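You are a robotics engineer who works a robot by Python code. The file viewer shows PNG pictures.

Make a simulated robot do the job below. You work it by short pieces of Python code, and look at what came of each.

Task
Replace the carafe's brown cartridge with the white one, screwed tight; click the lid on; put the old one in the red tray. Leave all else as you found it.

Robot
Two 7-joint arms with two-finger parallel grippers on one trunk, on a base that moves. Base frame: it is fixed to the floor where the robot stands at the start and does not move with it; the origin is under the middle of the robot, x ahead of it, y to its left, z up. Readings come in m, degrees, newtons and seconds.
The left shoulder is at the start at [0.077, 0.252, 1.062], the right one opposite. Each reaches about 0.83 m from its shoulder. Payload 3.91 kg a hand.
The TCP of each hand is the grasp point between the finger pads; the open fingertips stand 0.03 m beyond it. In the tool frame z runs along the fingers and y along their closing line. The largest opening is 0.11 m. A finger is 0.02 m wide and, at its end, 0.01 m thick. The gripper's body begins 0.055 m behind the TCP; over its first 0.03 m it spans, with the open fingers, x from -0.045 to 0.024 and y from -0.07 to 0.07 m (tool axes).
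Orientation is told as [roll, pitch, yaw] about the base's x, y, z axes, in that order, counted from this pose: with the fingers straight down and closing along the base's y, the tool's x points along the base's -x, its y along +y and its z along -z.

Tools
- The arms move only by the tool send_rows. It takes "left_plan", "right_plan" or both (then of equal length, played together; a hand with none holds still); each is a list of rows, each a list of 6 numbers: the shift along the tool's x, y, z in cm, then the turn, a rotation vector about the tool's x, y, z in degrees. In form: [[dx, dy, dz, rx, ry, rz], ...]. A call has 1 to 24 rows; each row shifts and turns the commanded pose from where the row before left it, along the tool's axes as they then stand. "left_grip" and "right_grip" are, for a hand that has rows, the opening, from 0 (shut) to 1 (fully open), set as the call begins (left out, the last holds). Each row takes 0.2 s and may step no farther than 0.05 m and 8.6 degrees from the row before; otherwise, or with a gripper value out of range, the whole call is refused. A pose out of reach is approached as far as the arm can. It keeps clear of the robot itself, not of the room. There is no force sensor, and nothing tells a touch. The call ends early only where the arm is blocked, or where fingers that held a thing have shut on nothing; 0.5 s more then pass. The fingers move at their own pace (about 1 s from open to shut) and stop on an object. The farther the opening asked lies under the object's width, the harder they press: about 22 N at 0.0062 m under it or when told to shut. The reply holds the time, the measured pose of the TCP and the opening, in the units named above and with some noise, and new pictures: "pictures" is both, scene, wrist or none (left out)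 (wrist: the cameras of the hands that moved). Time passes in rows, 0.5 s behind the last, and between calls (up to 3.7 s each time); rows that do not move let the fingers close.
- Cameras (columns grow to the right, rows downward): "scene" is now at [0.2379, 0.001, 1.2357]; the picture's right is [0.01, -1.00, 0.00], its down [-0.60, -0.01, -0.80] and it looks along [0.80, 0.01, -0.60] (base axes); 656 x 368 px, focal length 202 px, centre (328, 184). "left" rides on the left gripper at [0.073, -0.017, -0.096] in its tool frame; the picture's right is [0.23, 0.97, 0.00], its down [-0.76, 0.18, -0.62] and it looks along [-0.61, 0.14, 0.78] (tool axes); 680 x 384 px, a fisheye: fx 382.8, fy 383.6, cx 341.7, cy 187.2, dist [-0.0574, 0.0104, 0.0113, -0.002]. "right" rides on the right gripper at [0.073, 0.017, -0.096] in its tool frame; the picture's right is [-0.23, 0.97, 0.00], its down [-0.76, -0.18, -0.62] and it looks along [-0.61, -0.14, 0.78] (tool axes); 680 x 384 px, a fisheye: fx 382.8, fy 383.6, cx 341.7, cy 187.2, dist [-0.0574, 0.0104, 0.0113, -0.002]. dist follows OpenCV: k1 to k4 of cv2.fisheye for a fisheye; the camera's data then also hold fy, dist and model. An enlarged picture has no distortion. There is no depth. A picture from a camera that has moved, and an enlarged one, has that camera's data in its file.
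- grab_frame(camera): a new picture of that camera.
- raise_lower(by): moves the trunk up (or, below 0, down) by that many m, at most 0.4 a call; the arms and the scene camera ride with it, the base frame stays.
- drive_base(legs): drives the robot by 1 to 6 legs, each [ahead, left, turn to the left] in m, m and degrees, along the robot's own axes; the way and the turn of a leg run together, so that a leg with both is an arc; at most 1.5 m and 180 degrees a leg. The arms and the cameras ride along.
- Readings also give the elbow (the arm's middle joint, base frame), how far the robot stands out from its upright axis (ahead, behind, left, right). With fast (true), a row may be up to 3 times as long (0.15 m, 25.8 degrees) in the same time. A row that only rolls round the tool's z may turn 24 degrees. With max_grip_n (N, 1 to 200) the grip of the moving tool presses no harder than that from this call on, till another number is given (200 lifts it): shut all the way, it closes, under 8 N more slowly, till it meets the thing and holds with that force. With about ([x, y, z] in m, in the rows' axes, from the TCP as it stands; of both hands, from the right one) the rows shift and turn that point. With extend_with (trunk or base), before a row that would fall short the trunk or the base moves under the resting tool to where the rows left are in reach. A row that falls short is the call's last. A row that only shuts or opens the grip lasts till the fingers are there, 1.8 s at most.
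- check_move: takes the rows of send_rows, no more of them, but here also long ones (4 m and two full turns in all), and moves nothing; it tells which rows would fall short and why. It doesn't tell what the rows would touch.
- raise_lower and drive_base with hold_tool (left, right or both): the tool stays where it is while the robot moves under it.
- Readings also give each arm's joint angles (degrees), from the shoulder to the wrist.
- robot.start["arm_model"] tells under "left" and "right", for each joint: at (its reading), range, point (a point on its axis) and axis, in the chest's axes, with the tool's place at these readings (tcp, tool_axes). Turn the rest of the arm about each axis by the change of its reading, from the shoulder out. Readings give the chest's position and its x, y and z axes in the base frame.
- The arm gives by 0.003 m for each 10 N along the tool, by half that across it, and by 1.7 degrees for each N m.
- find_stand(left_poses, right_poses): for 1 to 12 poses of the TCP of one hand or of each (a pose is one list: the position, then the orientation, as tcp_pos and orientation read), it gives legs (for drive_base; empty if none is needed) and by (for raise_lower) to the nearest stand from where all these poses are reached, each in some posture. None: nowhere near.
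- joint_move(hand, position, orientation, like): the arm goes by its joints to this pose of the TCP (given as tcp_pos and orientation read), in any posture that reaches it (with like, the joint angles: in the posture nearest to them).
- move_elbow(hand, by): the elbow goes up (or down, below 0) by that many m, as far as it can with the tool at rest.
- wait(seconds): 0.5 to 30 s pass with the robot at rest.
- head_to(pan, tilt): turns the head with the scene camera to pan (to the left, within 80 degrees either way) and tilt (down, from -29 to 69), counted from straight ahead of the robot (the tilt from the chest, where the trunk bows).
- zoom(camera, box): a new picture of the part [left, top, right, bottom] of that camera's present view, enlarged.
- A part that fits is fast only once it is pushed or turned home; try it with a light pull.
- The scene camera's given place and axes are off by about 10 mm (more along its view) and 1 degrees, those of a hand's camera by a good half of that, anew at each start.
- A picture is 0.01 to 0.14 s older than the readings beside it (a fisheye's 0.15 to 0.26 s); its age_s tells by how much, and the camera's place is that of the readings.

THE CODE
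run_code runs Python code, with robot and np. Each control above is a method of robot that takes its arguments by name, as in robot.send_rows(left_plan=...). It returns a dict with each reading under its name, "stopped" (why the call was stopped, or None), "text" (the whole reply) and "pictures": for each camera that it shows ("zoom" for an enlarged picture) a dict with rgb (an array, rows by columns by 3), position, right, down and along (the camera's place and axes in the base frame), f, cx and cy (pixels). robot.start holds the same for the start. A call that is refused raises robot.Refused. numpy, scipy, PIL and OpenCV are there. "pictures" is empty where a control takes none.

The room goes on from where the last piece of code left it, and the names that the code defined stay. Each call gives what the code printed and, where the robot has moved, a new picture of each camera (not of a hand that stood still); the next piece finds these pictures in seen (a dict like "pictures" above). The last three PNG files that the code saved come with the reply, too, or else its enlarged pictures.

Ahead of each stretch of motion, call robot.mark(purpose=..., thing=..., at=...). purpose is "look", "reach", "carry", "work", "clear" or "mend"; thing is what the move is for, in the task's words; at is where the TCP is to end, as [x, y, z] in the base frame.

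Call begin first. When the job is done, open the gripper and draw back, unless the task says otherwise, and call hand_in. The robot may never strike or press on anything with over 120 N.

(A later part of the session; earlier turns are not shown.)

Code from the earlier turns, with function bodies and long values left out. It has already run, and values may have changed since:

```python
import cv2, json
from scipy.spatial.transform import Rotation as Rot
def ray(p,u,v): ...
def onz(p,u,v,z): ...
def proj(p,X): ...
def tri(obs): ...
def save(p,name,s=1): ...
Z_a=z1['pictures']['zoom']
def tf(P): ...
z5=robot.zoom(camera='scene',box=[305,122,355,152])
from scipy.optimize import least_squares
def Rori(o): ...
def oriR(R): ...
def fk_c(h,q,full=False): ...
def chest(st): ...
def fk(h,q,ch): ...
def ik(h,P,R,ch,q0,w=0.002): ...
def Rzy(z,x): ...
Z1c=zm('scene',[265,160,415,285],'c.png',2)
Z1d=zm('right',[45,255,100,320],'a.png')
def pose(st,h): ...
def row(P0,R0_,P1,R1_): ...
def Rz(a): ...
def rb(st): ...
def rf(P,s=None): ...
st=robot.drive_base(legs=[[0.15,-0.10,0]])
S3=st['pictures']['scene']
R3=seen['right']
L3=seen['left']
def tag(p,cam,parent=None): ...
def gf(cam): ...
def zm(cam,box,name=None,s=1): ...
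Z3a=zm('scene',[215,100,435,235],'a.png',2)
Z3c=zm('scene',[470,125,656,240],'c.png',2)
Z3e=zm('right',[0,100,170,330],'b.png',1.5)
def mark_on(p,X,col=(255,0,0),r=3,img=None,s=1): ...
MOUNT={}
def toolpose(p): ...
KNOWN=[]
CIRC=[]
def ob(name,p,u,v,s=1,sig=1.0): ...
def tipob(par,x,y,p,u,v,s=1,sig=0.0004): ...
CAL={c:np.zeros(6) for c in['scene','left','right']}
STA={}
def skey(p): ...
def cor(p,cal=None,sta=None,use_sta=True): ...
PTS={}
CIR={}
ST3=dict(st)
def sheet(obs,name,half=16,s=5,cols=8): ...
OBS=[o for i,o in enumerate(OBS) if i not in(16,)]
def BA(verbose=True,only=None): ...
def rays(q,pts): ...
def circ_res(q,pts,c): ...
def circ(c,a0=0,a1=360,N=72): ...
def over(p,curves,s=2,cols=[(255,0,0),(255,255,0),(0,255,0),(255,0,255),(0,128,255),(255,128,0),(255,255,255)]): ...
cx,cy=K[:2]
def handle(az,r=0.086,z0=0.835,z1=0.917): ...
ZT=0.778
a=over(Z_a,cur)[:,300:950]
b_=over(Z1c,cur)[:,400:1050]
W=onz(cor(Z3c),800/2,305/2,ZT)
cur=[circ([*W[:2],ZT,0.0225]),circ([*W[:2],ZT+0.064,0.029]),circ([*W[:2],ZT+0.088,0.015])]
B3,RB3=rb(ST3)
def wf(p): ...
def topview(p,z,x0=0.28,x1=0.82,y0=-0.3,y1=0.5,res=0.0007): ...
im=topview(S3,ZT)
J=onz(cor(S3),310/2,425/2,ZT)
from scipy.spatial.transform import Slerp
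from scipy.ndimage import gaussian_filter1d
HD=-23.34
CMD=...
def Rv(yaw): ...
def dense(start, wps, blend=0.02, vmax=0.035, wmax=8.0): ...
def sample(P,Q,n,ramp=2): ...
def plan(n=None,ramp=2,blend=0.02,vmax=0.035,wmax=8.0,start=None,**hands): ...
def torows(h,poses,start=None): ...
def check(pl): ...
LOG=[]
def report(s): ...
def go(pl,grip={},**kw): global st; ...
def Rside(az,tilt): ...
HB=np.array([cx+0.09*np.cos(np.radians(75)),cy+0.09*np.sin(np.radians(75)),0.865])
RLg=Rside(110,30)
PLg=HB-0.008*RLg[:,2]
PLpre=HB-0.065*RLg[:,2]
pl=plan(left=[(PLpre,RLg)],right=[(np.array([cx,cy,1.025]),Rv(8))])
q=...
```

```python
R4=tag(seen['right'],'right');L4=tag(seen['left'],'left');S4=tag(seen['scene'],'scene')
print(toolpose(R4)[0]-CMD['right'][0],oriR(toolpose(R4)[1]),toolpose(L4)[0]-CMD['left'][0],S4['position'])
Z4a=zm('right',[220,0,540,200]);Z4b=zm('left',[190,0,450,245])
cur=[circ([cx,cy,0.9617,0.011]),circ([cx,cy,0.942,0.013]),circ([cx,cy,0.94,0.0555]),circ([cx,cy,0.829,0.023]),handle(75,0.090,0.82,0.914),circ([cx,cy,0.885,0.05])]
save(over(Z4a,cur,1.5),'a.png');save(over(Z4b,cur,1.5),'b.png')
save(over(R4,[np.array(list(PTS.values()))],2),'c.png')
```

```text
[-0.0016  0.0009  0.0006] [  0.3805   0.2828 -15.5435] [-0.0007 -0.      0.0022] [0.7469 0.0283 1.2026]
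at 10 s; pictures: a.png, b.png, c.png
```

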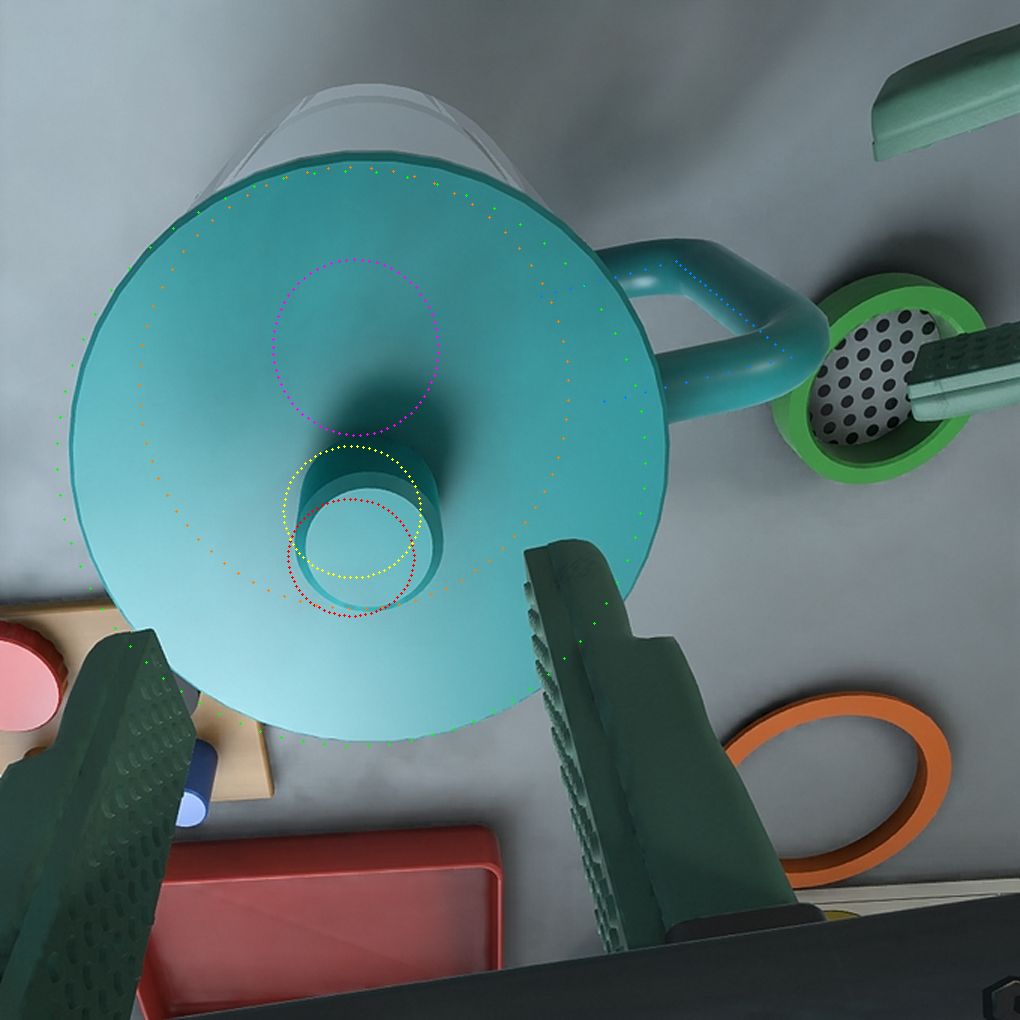

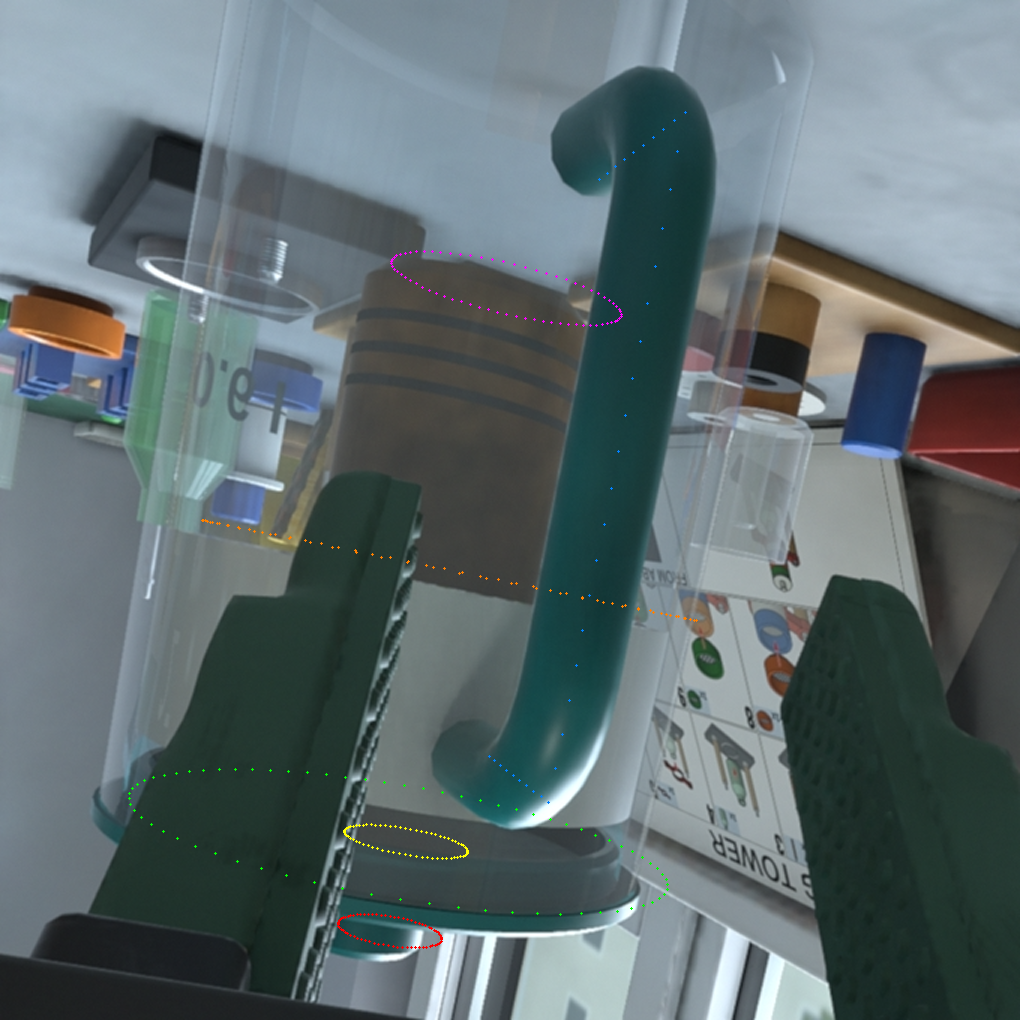

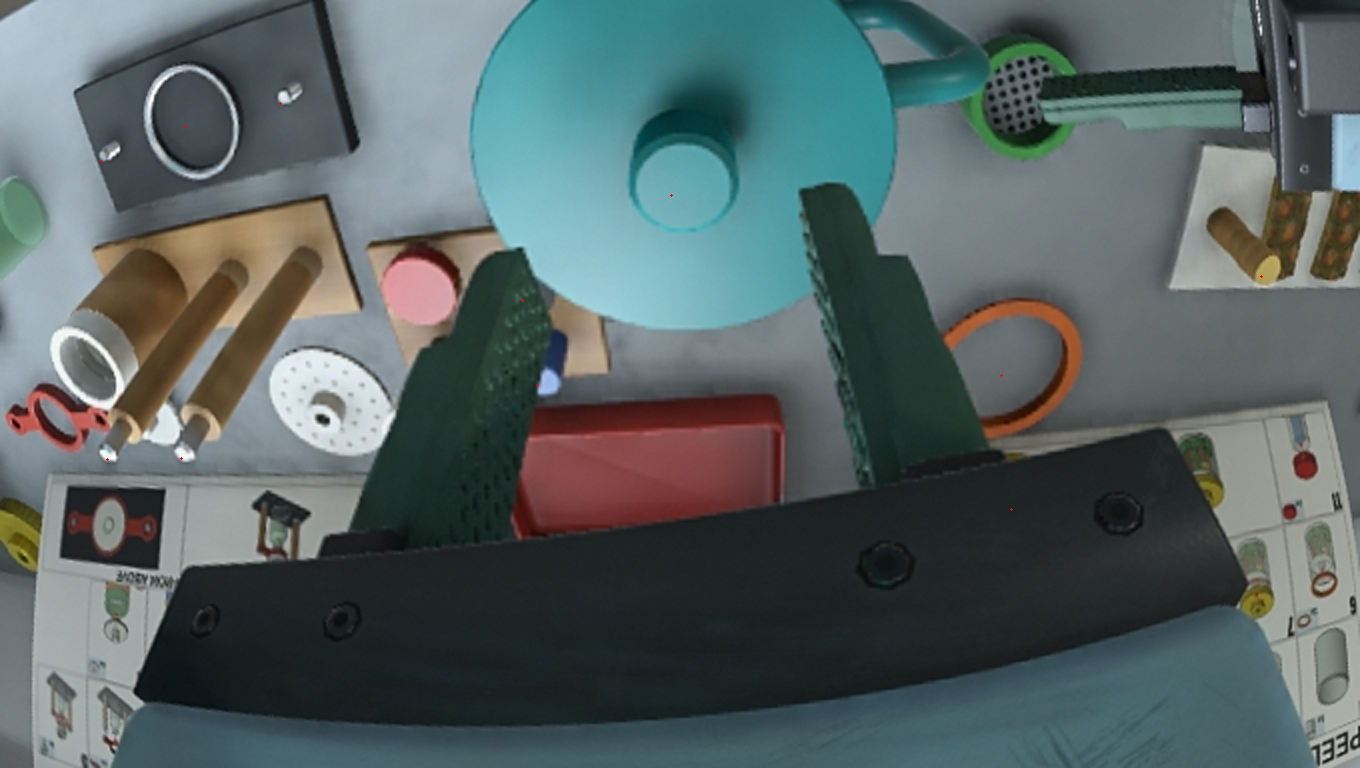

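```python
from scipy.ndimage import map_coordinates, gaussian_filter
def snap(p,c,a0,a1,N=16,win=6,shift=(0,0),sm=1.0):
    q=cor(p); uv=proj(q,circ(c,a0,a1,N))+shift; uv2=proj(q,circ(c,a0+.5,a1+.5,N))+shift
    t=uv2-uv; t/=np.linalg.norm(t,axis=1)[:,None]; nn=np.c_[t[:,1],-t[:,0]]
    img=gaussian_filter(p['rgb'].astype(float),(sm,sm,0)); s=np.arange(-win,win+.01,.25); out=[]
    for x,m in zip(uv,nn):
        L=x+s[:,None]*m
        if L.min()<0 or L[:,0].max()>img.shape[1]-1 or L[:,1].max()>img.shape[0]-1: continue
        val=np.stack([map_coordinates(img[...,k],[L[:,1],L[:,0]],order=1) for k in range(3)],1)
        g=gaussian_filter1d(np.linalg.norm(np.gradient(val,axis=0),axis=1),2); out.append(L[np.argmax(g)])
    return np.array(out)
ob('knob',Z4a,369,548,1.5);ob('bluepeg',Z4a,187,808,1.5,2);ob('pin1',R4,284,97,2,.7);ob('pin2',R4,105,154,2,.7);ob('post1',R4,183,456,2,.7);ob('post2',R4,107,456,2,.7);ob('cork',R4,1268,269,2,.7);ob('wring',R4,192,121,2,.7)
ob('bluepeg',Z4b,872,449,1.5);ob('blk',Z4b,762,380,1.5);ob('pin1',Z4b,272,278,1.5);ob('wtop',Z4b,236,519,1.5)
ob('wtop',Z1d,233,494,1,2)
BA()
print({k:(v*1000).round(1) for k,v in STA.items()})
cx,cy,kz=PTS['knob']
cur=[circ([cx,cy,kz,0.011]),circ([cx,cy,kz-.02,0.013]),circ([cx,cy,kz-.022,0.0555]),circ([cx,cy,kz-.133,0.023]),handle(75,0.090,0.82,0.914),circ([cx,cy,kz-.077,0.05])]
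save(over(Z4a,cur,1.5),'a.png');save(over(Z4b,cur,1.5),'b.png')
```

```text
cost 29.503705835716925 107
scene [-1.0904  5.8532 -9.7212] [-0.0116 -0.436  -0.0716] sd [1.3828 1.4742 0.9484]
left [-2.4633  1.8519 -2.6222] [ 0.5706  0.5644 -0.086 ] sd [0.9116 0.7091 0.6132]
right [ 2.4927  1.6478 -1.8513] [-0.3012  0.1029 -0.1467] sd [0.5738 0.7241 0.523 ]
tips [-0.1 -0.   0.7  1.4 -0.3 -0.6 -0.1 -0.3  0.7 -0.6  0.2 -0.1 -0.3  0.
 -1.1  1.3  0.4  0.  -0.2 -0.8 -0.   0.7  0.6  0.   0.5 -0.8 -1.2 -0.1]
blk [ 1.0284 -0.13    0.8065] [ 0.5372 -0.0335  0.8065] [0.9 1.  1.4]
bluepeg [ 1.0719 -0.1495  0.8156] [ 0.5848 -0.0341  0.8156] [1.  1.  1.5]
cork [1.1772 0.2456 0.8393] [0.5249 0.3704 0.8393] [1.6 1.2 2. ]
knob [ 0.9522 -0.0004  0.962 ] [0.4158 0.0554 0.962 ] [0.9 0.6 1.1]
oring [1.212  0.08   0.7892] [0.6224 0.2321 0.7892] [1.8 1.1 2.2]
ostr [ 0.6935 -0.5102  0.797 ] [ 0.3804 -0.5152  0.797 ] [ 2.1 11.2  8.9]
pin1 [ 0.8728 -0.1745  0.8005] [ 0.4119 -0.136   0.8005] [0.8 1.  1.6]
pin2 [ 0.8195 -0.3003  0.7984] [ 0.4129 -0.2726  0.7984] [1.1 2.1 2.7]
post1 [ 0.9557 -0.246   0.9342] [ 0.5164 -0.1687  0.9342] [1.1 1.2 1.5]
post2 [ 0.9339 -0.2969  0.933 ] [ 0.5165 -0.2241  0.933 ] [1.1 1.5 1.6]
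reddot [1.2971 0.0589 0.8217] [0.709  0.2465 0.8217] [2.8 1.1 2.6]
slotA [ 0.6436 -0.6199  0.799 ] [ 0.378  -0.6357  0.799 ] [2.3 7.6 5. ]
slotB [ 0.6662 -0.6054  0.8137] [ 0.3931 -0.6134  0.8137] [ 2.7 13.2  8.5]
slotC [ 0.7229 -0.6441  0.803 ] [ 0.4604 -0.6265  0.803 ] [ 2.1 22.3 13.7]
slotD [ 0.7033 -0.6355  0.8028] [ 0.439  -0.6264  0.8028] [ 2.3 18.4 11.5]
wring [ 0.8453 -0.2364  0.7934] [ 0.4112 -0.2037  0.7934] [1.  1.6 2.6]
wtop [ 0.7677 -0.6791  0.8697] [ 0.5154 -0.6409  0.8697] [1.7 7.3 4. ]
{('left', np.float64(0.9893), np.float64(0.3047), np.float64(1.1057)): array([-0.1, -0.3,  0.8, -4.8, -2.5, -2.6]), ('left', np.float64(1.0898), np.float64(0.1524), np.float64(1.1054)): array([-0.2, -0.2,  0.6, -1. ,  0.2, -0.2]), ('right', np.float64(0.6611), np.float64(0.0657), np.float64(1.1465)): array([-0.2,  0.1, -0.3,  1.7,  0.9, -1. ]), ('right', np.float64(0.762), np.float64(-0.0858), np.float64(1.1457)): array([-0.2,  1.4,  0.3,  0.7,  0. , -0. ]), ('scene', np.float64(0.2379), np.float64(0.001), np.float64(1.2357)): array([ 0.5, -0.7,  0.7,  1.5, -2.2, -3.6]), ('scene', np.float64(0.6468), np.float64(0.1805), np.float64(1.2027)): array([-0. ,  0.3,  0.4, -0.9, -0.1, -0.5]), ('scene', np.float64(0.6676), np.float64(0.1727), np.float64(1.2356)): array([ 0.4, -0.1, -0.8, -1. , -0.7, -3.6]), ('scene', np.float64(0.747), np.float64(0.028), np.float64(1.2026)): array([-0.1,  0.1,  0. ,  0.3,  0.1,  0.5]), ('left', np.float64(0.9679), np.float64(0.2623), np.float64(0.8844)): array([ 0.4, -0. , -0.5,  1. ,  0.5,  4.4]), ('right', np.float64(0.8854), np.float64(0.035), np.float64(1.1221)): array([ 0.2, -2.8, -0.1, -0.7, -0.3, -0.5])}
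at 10 s; pictures: a.png, b.png
```

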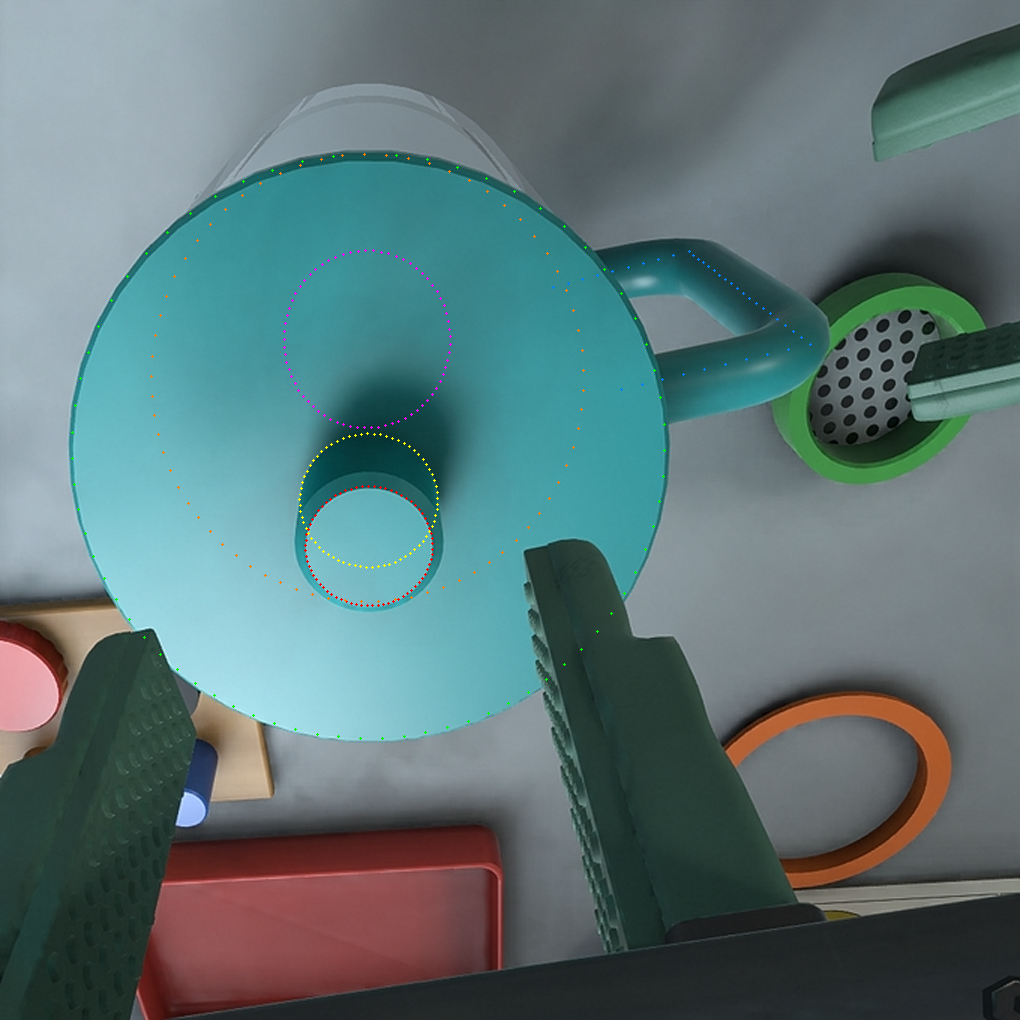

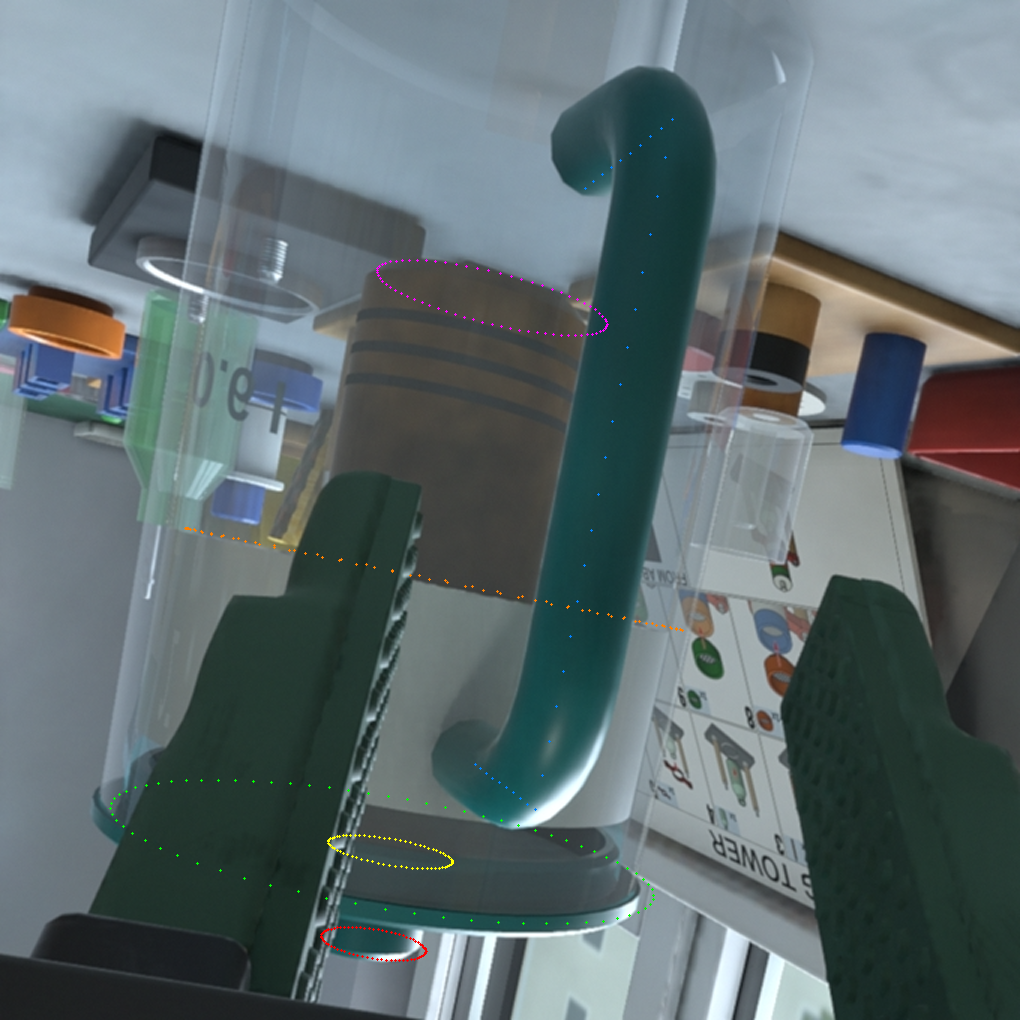

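```python
import types
src_prior=dict(pos=0.002,rot=0.003)
def BA(verbose=True,only=None):
    names=sorted({o[0] for o in OBS}); cn=sorted({o[0] for o in CIRC})
    keys=sorted({skey(o[1]) for o in OBS}|{skey(o[1]) for o in CIRC}); cams=['scene','left','right']
    for nme in names:
        if nme not in PTS: PTS[nme]=tri([(cor(o[1]),o[2],o[3]) for o in OBS if o[0]==nme])[0]
    x0=np.concatenate([CAL[c] for c in cams]+[STA.get(k,np.zeros(6)) for k in keys]+[PTS[k] for k in names]+[CIR[k] for k in cn])
    def un(x):
        cal={c:x[6*i:6*i+6] for i,c in enumerate(cams)}; o=18
        sta={k:x[o+6*i:o+6*i+6] for i,k in enumerate(keys)}; o+=6*len(keys)
        pts={k:x[o+3*i:o+3*i+3] for i,k in enumerate(names)}; o+=3*len(names)
        cir={k:x[o+4*i:o+4*i+4] for i,k in enumerate(cn)}
        return cal,sta,pts,cir
    def f(x):
        cal,sta,pts,cir=un(x); r=[]; cache={}
        def cq(p):
            if id(p) not in cache: cache[id(p)]=cor(p,cal,sta)
            return cache[id(p)]
        for nme,p,u,v,sg in OBS: r.append((proj(cq(p),pts[nme])[0]-[u,v])/sg)
        for X,p,u,v,sg in KNOWN:
            sc=p['cam']=='scene'; q=cor(p,cal,sta,sc); r.append((proj(q,X)[0]-[u,v])/p['f']*((X-q['position'])@q['along'])/(0.002 if sc else sg*.6))
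        for nme,p,pp,sg in CIRC: r.append(circ_res(cq(p),pp,cir[nme])/sg)
        for c in cams: r.append(cal[c]/(np.r_[.01,.01,.015,[.017]*3] if c=='scene' else np.r_[.004,.004,.006,[.007]*3]))
        for k in keys: r.append(sta[k]/np.r_[[.002]*3,[.003]*3]*(4 if k==skey(S3) else 1))
        return np.concatenate(r)
    r=least_squares(f,x0,loss='soft_l1',x_scale=0.01,max_nfev=25)
    cal,sta,pts,cir=un(r.x); CAL.update(cal);STA.update(sta);PTS.update(pts);CIR.update(cir)
    if verbose:
        sd=un(np.sqrt(np.diag(np.linalg.inv(r.jac.T@r.jac))))
        print('cost',r.cost,len(r.fun)-len(x0))
        for c in cams: print(c,cal[c][:3]*1000,np.degrees(cal[c][3:]),'sd',sd[0][c][:3]*1000)
        for i,o in enumerate(OBS):
            if np.abs(r.fun[2*i:2*i+2]).max()>2.5: print('  big',i,o[0],o[1]['cam'],r.fun[2*i:2*i+2])
        print('tips',r.fun[2*len(OBS):2*len(OBS)+2*len(KNOWN)].round(1))
        for k in names:
            if only is None or k in only: print(k,pts[k],rf(pts[k],ST3),(sd[2][k]*1000).round(1))
        for k in cn: print(k,cir[k],rf(cir[k][:3],ST3),(sd[3][k]*1000).round(1))
ob('knob',Z4b,358,943,1.5,1.5)
BA(only=['knob','wtop'])
for p in [S3,R3,L3,R4,L4]: print(p['cam'],(STA[skey(p)]*1000).round(1))
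def truetool(p):
    P,R=toolpose(p); s=STA.get(skey(p),np.zeros(6)); dR=Rot.from_rotvec(s[3:]).as_matrix()
    return p['position']+s[:3]+dR@(P-p['position']),dR@R
cx,cy,kz=PTS['knob']
# handle bar: vertical line from three views
A=[];bb=[]
for p,u,v,s in [(Z4b,621,421,1.5),(Z4b,581,610,1.5),(Z4b,660,210,1.5),(Z4a,737,296,1.5),(Z3a,283,497,2),(Z1c,493,385,2),(Z_a,405,330,2)]:
    o,d=ray(cor(p),(u+.5)/s-.5,(v+.5)/s-.5); m=np.array([-d[1],d[0]]);m/=np.linalg.norm(m); A.append(m);bb.append(m@o[:2])
A=np.array(A);bb=np.array(bb);wt=np.array([1,1,1,1,.7,.3,.3]);hb=np.linalg.lstsq(A*wt[:,None],bb*wt,rcond=None)[0];print(hb,(A@hb-bb)*1000,np.hypot(*(hb-[cx,cy])),np.degrees(np.arctan2(hb[1]-cy,hb[0]-cx)))
for h,p in [('left',L4),('right',R4)]:
    P,R=truetool(p); print(h,'cmd-true',(CMD[h][0]-P)*1000,np.degrees(Rot.from_matrix(CMD[h][1]@R.T).as_rotvec()))
P,R=truetool(R4);print('knob in tool',R.T@(PTS['knob']-P))
P,R=truetool(L4);print('bar in tool',R.T@(np.r_[hb,0.867]-P))
```

```text
cost 23.017910714092316 109
scene [-1.9959  7.8754 -9.4051] [ 0.3757 -0.2511 -0.1763] sd [1.8768 1.5827 1.1846]
left [-1.1535  0.2561 -2.5894] [-0.0431  0.1049 -0.1547] sd [0.718  0.6677 0.3855]
right [ 2.8114  0.4924 -1.8727] [-0.7318  0.0121 -0.2162] sd [0.6242 0.677  0.3816]
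tips [-0.4 -0.2  1.   1.8 -0.2 -0.5 -0.1 -0.2  0.3 -0.6  0.1 -0.3  0.3 -0.1
 -1.2  1.9  0.1 -0.  -0.2 -0.3  0.1  0.1  0.1  0.   0.1 -0.2 -0.5  0.1]
knob [ 0.9514 -0.0005  0.9632] [0.4151 0.0549 0.9632] [1.1 0.9 1.3]
wtop [ 0.7674 -0.6684  0.8782] [ 0.5109 -0.6312  0.8782] [1.9 7.7 3.5]
scene [ 0.   0.1  0.   0.1 -0.   0.2]
right [-0.7  2.3  0.8  0.6 -0.5 -1.2]
left [-0.4  0.1  1.6 -0.5  0.4  1. ]
right [-0.2 -3.  -0.2 -1.6 -0.4 -1.1]
left [ 3.3  0.1 -1.8  1.5  3.7  3.7]
[0.9791 0.086 ] [-0.2041  0.0275  0.2844  0.2729 -0.1438 -0.3333 -1.6392] 0.09083161540289782 72.27600345547775
left cmd-true [-3.1223 -0.1385 -0.2235] [-0.0898 -0.1465 -0.401 ]
right cmd-true [ 1.8142  2.3922 -0.4719] [-0.3505 -0.1474  0.2656]
knob in tool [-0.0001  0.0029  0.0623]
bar in tool [-0.0015 -0.0002  0.0639]
at 10 s; pictures: none, as the robot has not moved
```

```python
PL,RL=CMD['left'];PR_,RR=CMD['right']
gL=(PL+RL@np.array([0,-0.0002,0.057]),RL); gR=(PR_+RR@np.array([0,0.0026,0.0497]),RR)
robot.mark(purpose='reach',thing="carafe's handle and lid",at=[float(x) for x in gR[0]])
go(plan(n=6,left=[gL],right=[gR]),pictures='wrist')
R5=tag(st['pictures']['right'],'right');L5=tag(st['pictures']['left'],'left')
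def tcam(p,par=None):
    # the picture's camera in its own tool's frame, mount-corrected
    P,R=toolpose(p); q=cor(p,use_sta=False); o=dict(q); o['position']=R.T@(q['position']-P)
    for k in['right','down','along']: o[k]=R.T@q[k]
    return o
def overq(q,curves,s=2,cols=[(255,0,0),(255,255,0),(0,255,0),(255,0,255),(0,128,255),(255,128,0),(255,255,255)]):
    im=cv2.resize(q['rgb'],None,fx=s,fy=s,interpolation=cv2.INTER_CUBIC).copy()
    for i,X in enumerate(curves):
        for u,v in proj(q,X):
            if abs(u)<5000 and abs(v)<5000: cv2.circle(im,(int(round((u+.5)*s-.5)),int(round((v+.5)*s-.5))),1,cols[i%len(cols)],-1)
    return im
Z5=zm('right',[220,80,460,290]);w=st['right_grip_width']/2
save(overq(tcam(Z5),[circ([0,0,0.0126,0.011]),circ([0,0,0.0326,0.013]),circ([0,0,0.0346,0.0555]),np.array([[x,y,.03] for x in np.linspace(-.01,.01,9) for y in(-w,w)])],1.5),'a.png')
zm('scene',[190,120,350,235],'b.png',2);
```

```text
left tcp [0.9759 0.0911 0.8676] err mm [-0.2 -1.5 -1.4] rot err [0.  0.1 0.2] w 0.0458 q [76.0, 72.2, -61.3, 137.4, 83.3, -29.8, -15.8] elbow [0.176 0.562 0.981]
right tcp [0.9519 0.0017 0.9763] err mm [-1.3  0.5  1. ] rot err [ 0.4  0.1 -0.4] w 0.0528 q [134.7, 5.1, -85.4, 97.2, -76.7, 93.7, -94.7] elbow [ 0.402 -0.252  1.137]
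t 12.0 stopped None chest [0.6033, 0.0898, 1.0735]
at 12 s; pictures: scene, right, left, a.png, b.png
```

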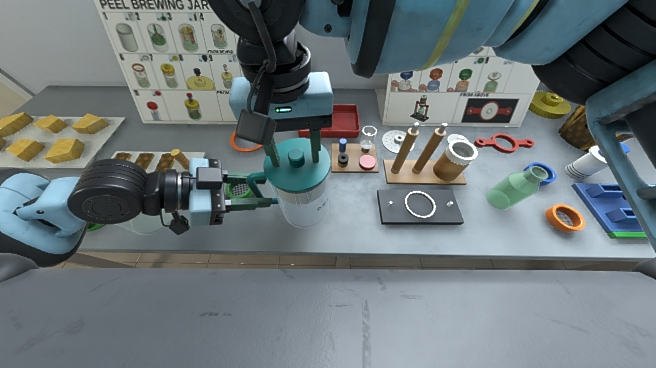

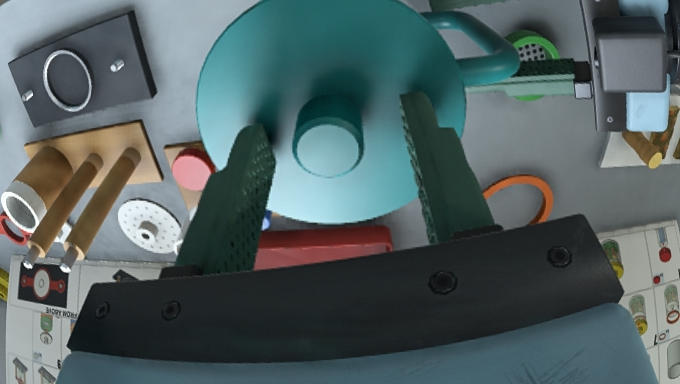

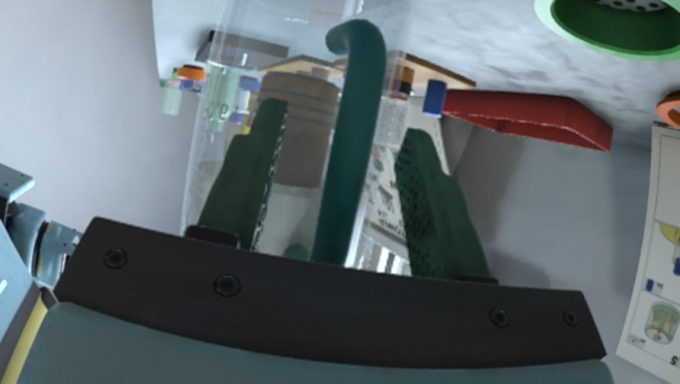

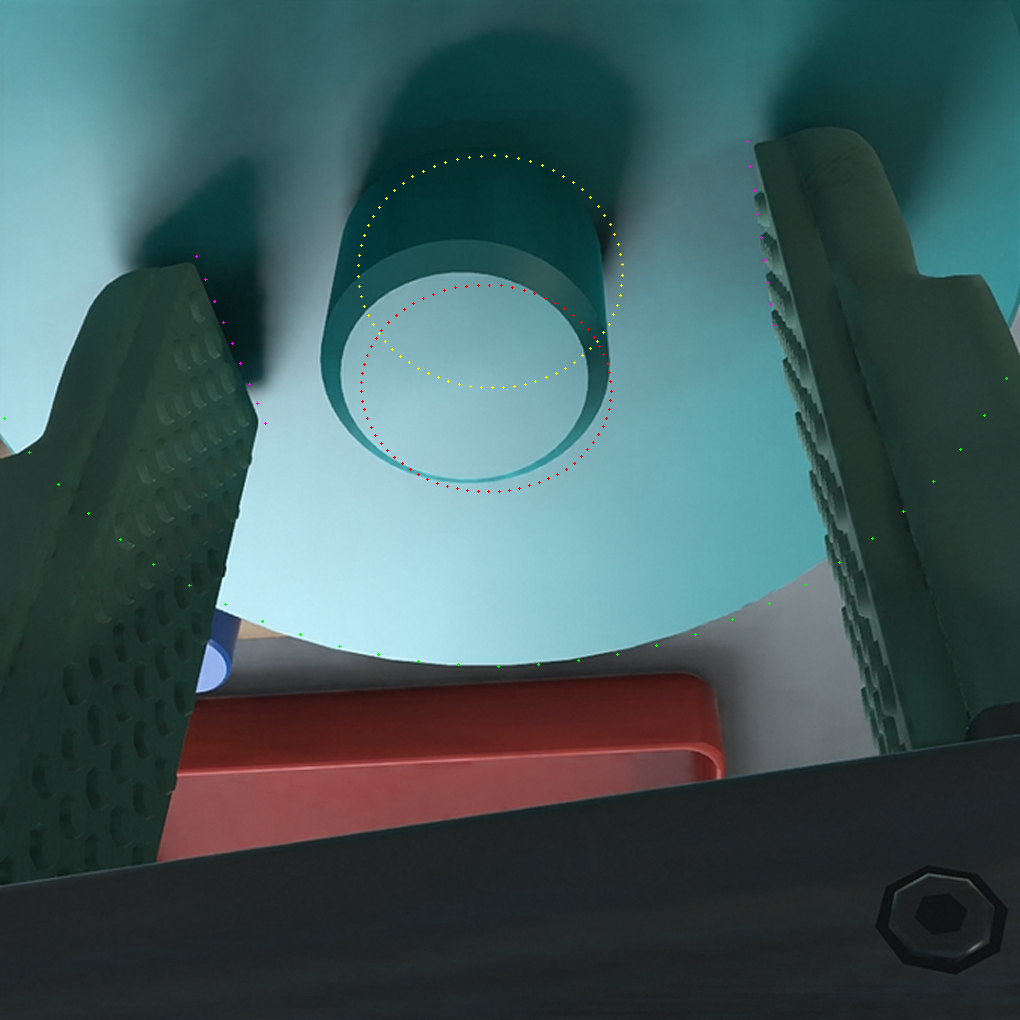

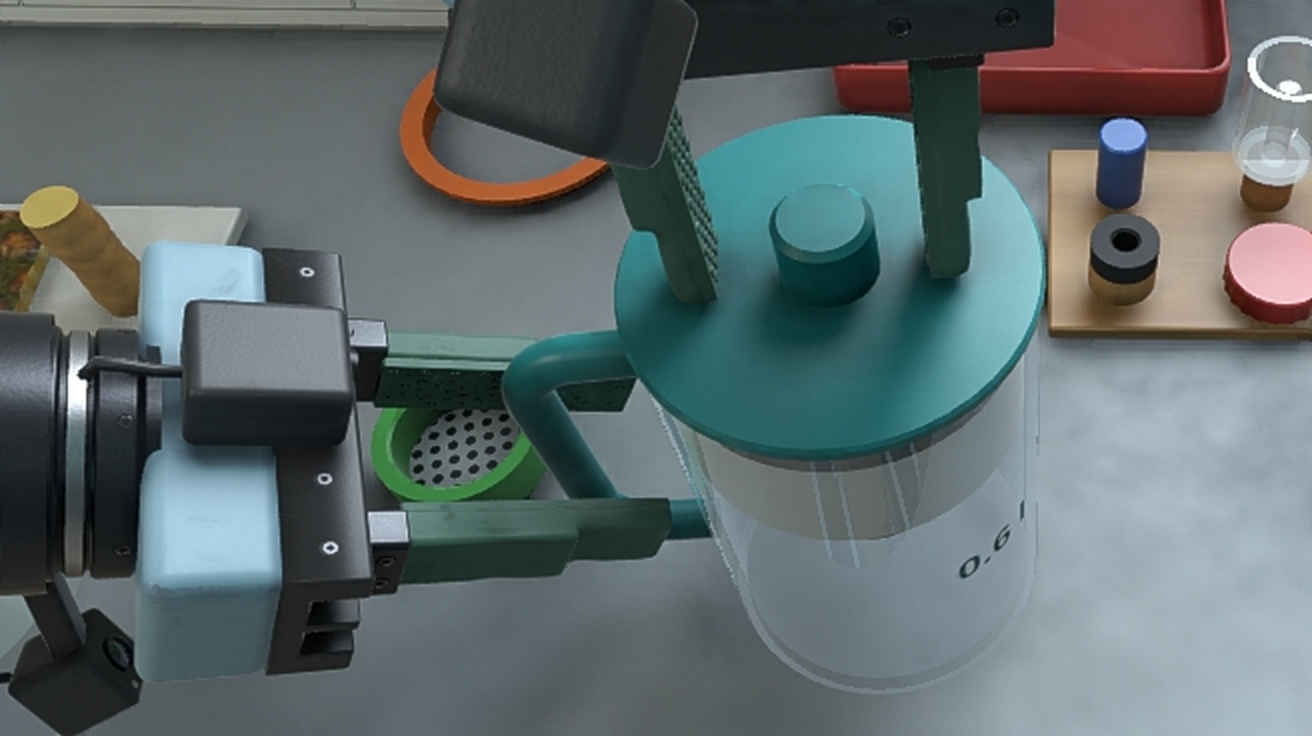

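```python
def rel(h,d=(0,0,0),dw=(0,0,0)): P,R=CMD[h]; return (P+R@np.array(d,float)+np.array(dw,float),R)
go({'left':[CMD['left']]*4,'right':[rel('right',(0.0006,-0.0015,0))]*4},grip={'left':0,'right':0})
Z6=zm('right',[220,80,460,290]);w=st['right_grip_width']/2
save(overq(tcam(Z6),[circ([0,0,0.0126,0.011]),circ([0,0,0.0326,0.013]),circ([0,0,0.0346,0.0555]),np.array([[x,y,.03] for x in np.linspace(-.01,.01,9) for y in(-w,w)])],1.5),'a.png')
Z6s=zm('scene',[190,120,350,235],'b.png',2);Z6l=zm('left',[170,0,450,270],'c.png');R6=gf('right')
```

```text
left tcp [0.9761 0.0914 0.8677] err mm [ 0.  -1.2 -1.3] rot err [-0.1  0.2  0.5] w 0.0137 q [76.0, 72.3, -61.3, 137.4, 83.4, -29.7, -15.7] elbow [0.175 0.561 0.982]
right tcp [ 0.9504 -0.0002  0.9756] err mm [-1.9 -0.1  0.3] rot err [0.  0.1 0. ] w 0.025 q [134.8, 5.1, -85.5, 97.4, -76.7, 94.0, -94.7] elbow [ 0.403 -0.249  1.134]
t 12.8 stopped None chest [0.6035, 0.0897, 1.0734]
at 13 s; pictures: scene, right, left, a.png, b.png, c.png
```

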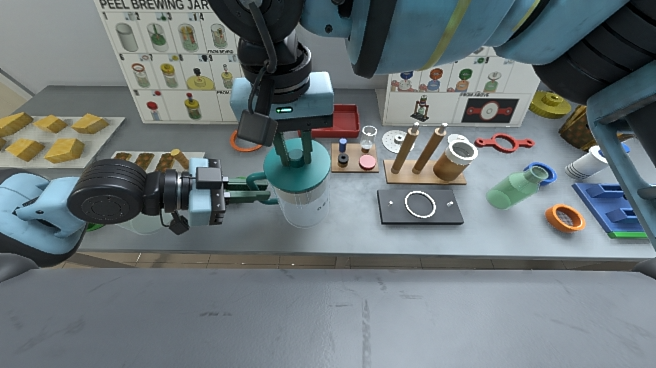

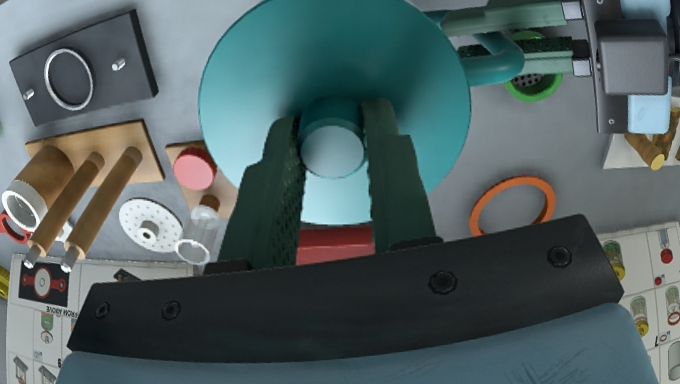

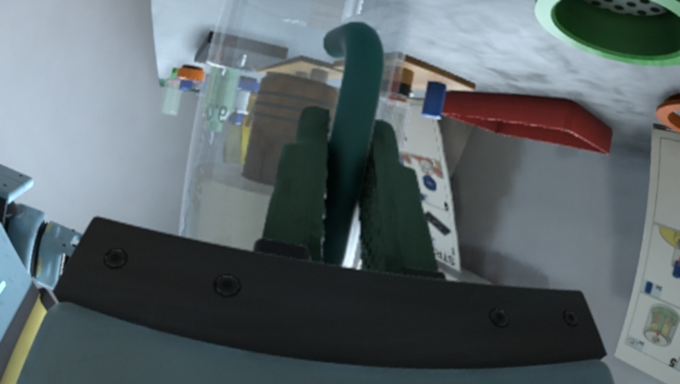

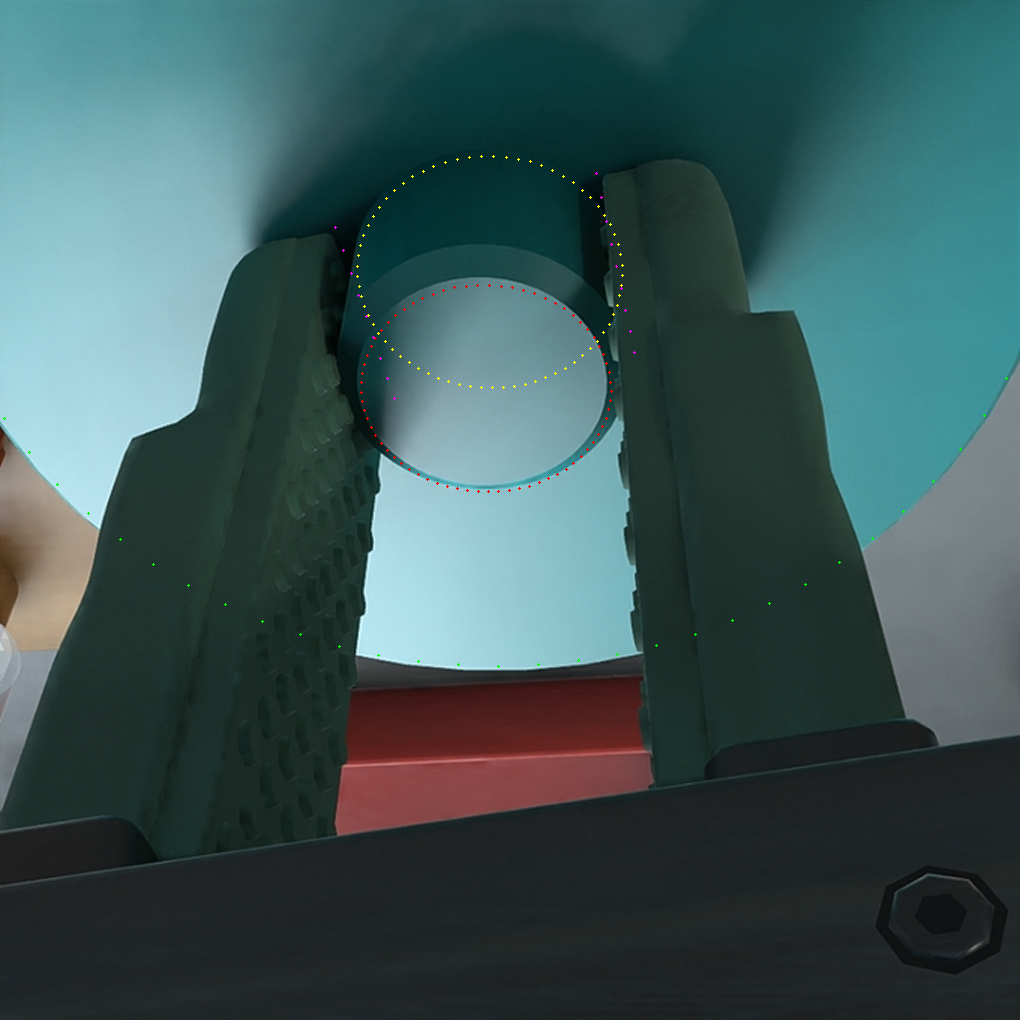

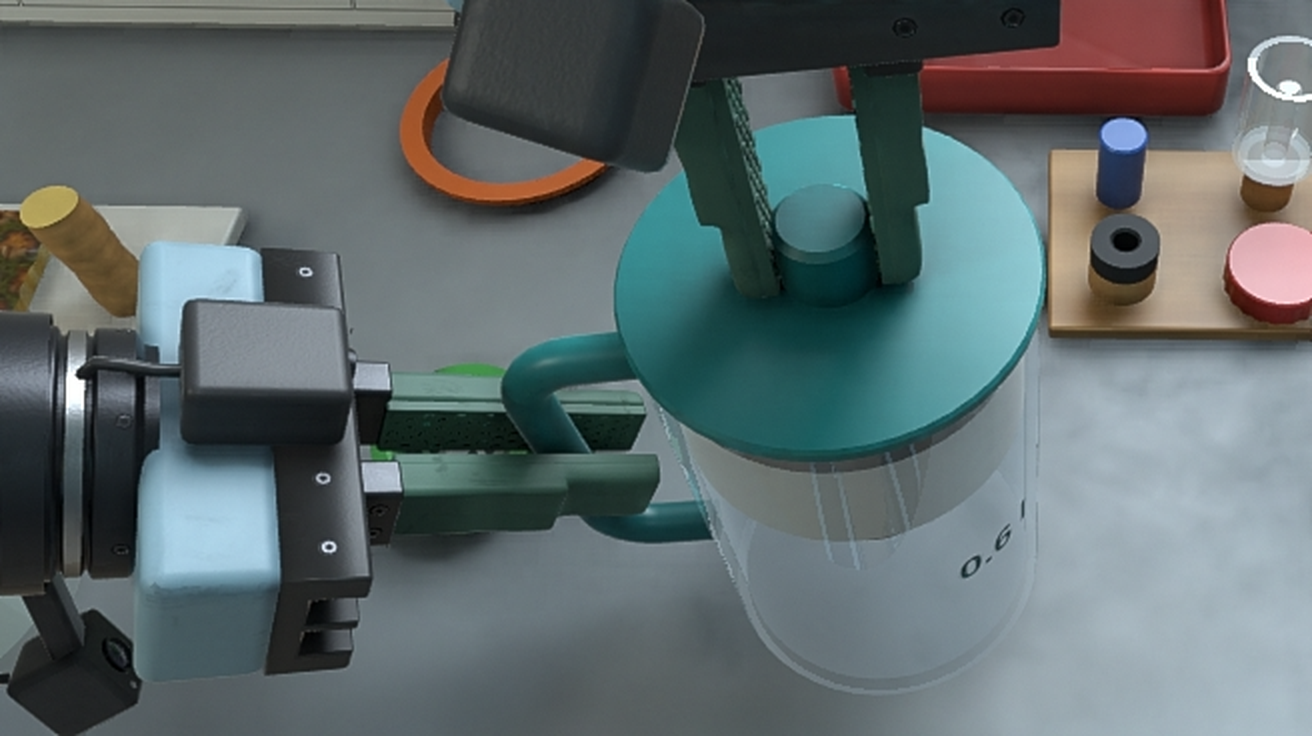

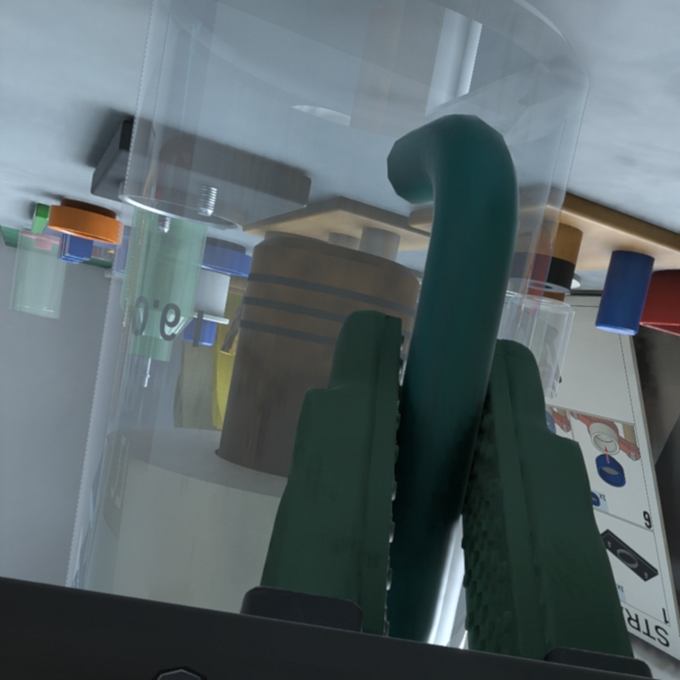

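```python
LIDGRIP=CMD['right']; LIDREAD=pose(st,'right')
robot.mark(purpose='work',thing='lid',at=[float(x) for x in LIDGRIP[0]+[0,0,0.03]])
go({'right':[rel('right',dw=(0,0,z)) for z in [0.002,0.005,0.008,0.011,0.015,0.02,0.026,0.03]]})
Z7s=zm('scene',[190,110,350,235],'b.png',2);Z7l=zm('left',[170,0,450,270],'c.png');R7=gf('right')
```

```text
left tcp [0.9757 0.0916 0.8677] err mm [-0.4 -1.  -1.3] rot err [0.1 0.3 0.5] w 0.0137 q [76.0, 72.4, -61.3, 137.4, 83.5, -29.7, -15.7] elbow [0.176 0.564 0.981]
right tcp [0.9511 0.0012 1.0055] err mm [-1.2  1.3  0.2] rot err [ 0.1 -0.  -0.1] w 0.025 q [137.2, 4.7, -83.0, 95.3, -74.2, 96.6, -95.4] elbow [ 0.399 -0.248  1.153]
t 14.7 stopped None chest [0.6035, 0.0898, 1.0734]
at 15 s; pictures: scene, right, b.png, c.png
```

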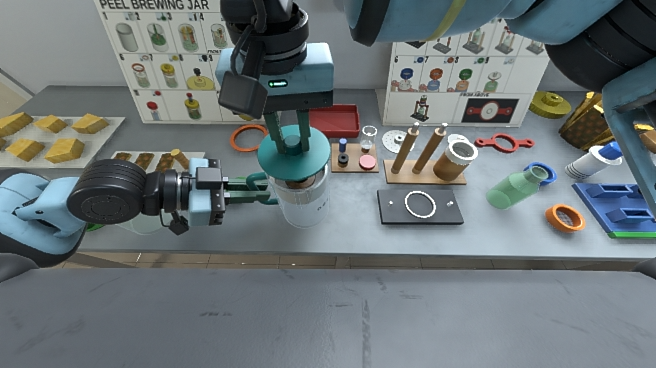

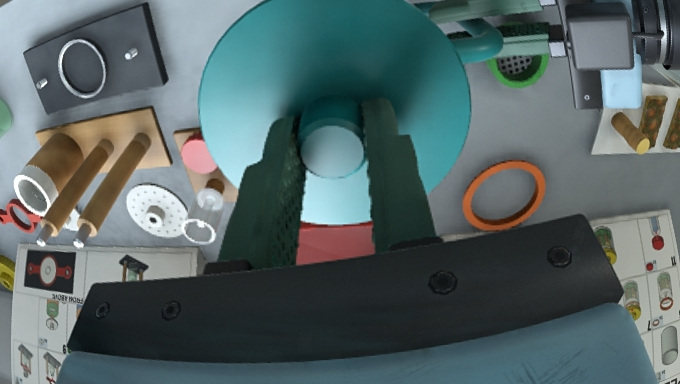

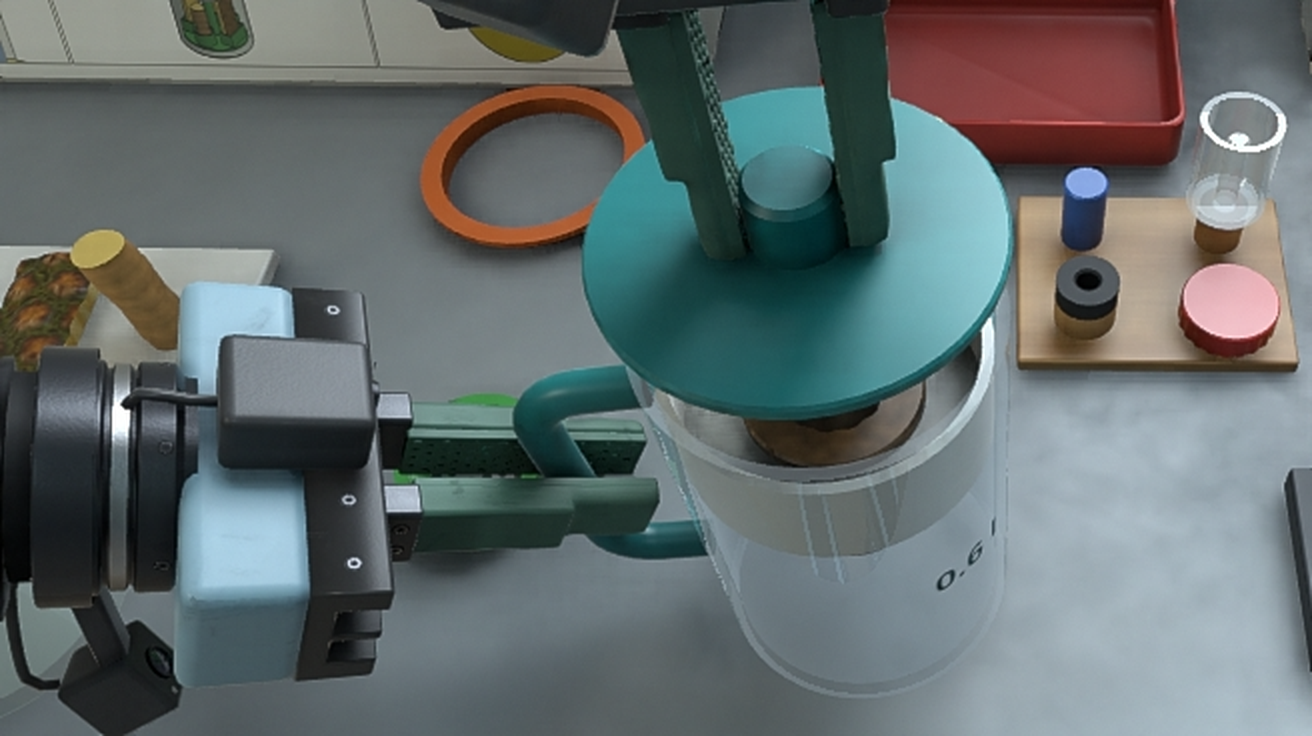

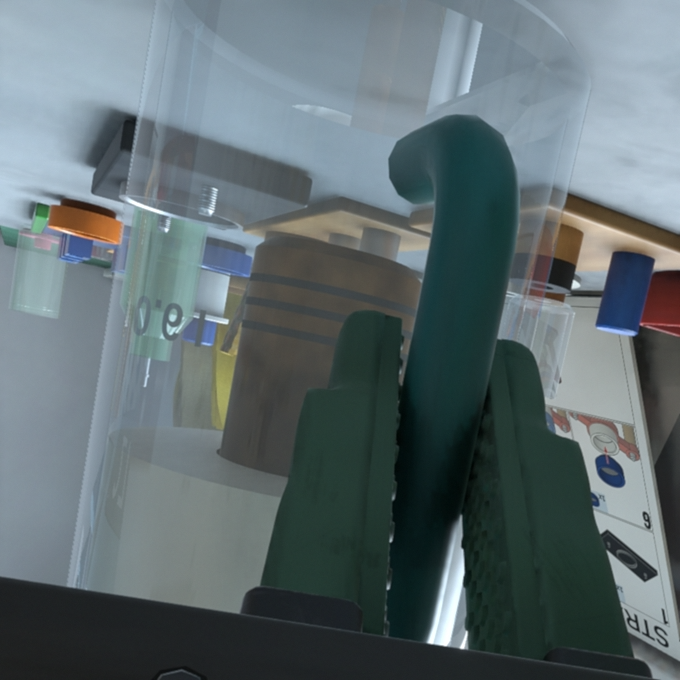

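```python
Z5s=tag(z5['pictures']['zoom'],'scene')
def zfront(p,u,v,r,c=None):
    # height at which the ray meets the near side of a vertical cylinder
    c=np.array([cx,cy]) if c is None else c
    o,d=ray(cor(p),u,v); a=d[:2]@d[:2]; b=2*d[:2]@(o[:2]-c); cc=(o[:2]-c)@(o[:2]-c)-r*r; t=(-b-np.sqrt(b*b-4*a*cc))/2/a; return (o+t*d)[2]
print('lid edge',zfront(Z5s,690/2,414/2,0.0555),'plug',zfront(Z5s,690/2,444/2,0.051),'funnel top',zfront(Z5s,690/2,493/2,0.05))
print('table',zfront(Z3a,545/2,699/2,0.055),zfront(Z_a,335,345,0.055),zfront(Z1c,705/2,610/2,0.055),zfront(Z4a,372/1.5,84/1.5,0.055))
LS=wf([0.565,0.105,0]);
pl=plan(right=[(LS+[0,0,0.998],Rv(-80)),(LS+[0,0,0.832],Rv(-120))],vmax=0.03)
check(pl)
```

```text
lid edge 0.9394104519332257 plug 0.9327694504955197 funnel top 0.9246307691891917
table 0.7793346005291542 0.7796705871262168 0.7799014965279614 0.7995558498961584
19 rows: right hand would fall short: row 12 (row 12: the arm would meet the robot's body; short by 0.013 m and 8.0 degrees; another posture of the arm reaches the last pose; with extend_with the robot looks for a place from which the rows are in reach)
at 15 s; pictures: scene
```

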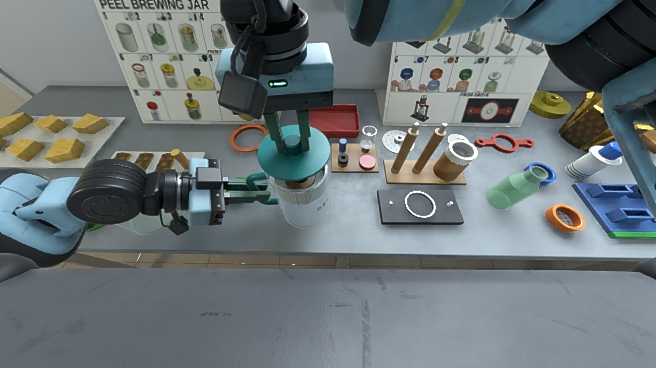

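```python
ZT=0.7795
for xy in [(0.565,0.085),(0.56,0.075),(0.555,0.085),(0.555,0.07)]:
    LS=wf([*xy,0])
    for zz in [0.998,0.98]:
        print(xy,zz,end=' ');check(plan(right=[(LS+[0,0,zz],Rv(-80)),(LS+[0,0,0.822],Rv(-120))],vmax=0.03))
```

```text
(0.565, 0.085) 0.998 19 rows: every row is in reach
(0.565, 0.085) 0.98 19 rows: every row is in reach
(0.56, 0.075) 0.998 19 rows: every row is in reach
(0.56, 0.075) 0.98 19 rows: every row is in reach
(0.555, 0.085) 0.998 19 rows: every row is in reach
(0.555, 0.085) 0.98 19 rows: every row is in reach
(0.555, 0.07) 0.998 19 rows: every row is in reach
(0.555, 0.07) 0.98 19 rows: every row is in reach
at 15 s; pictures: scene
```

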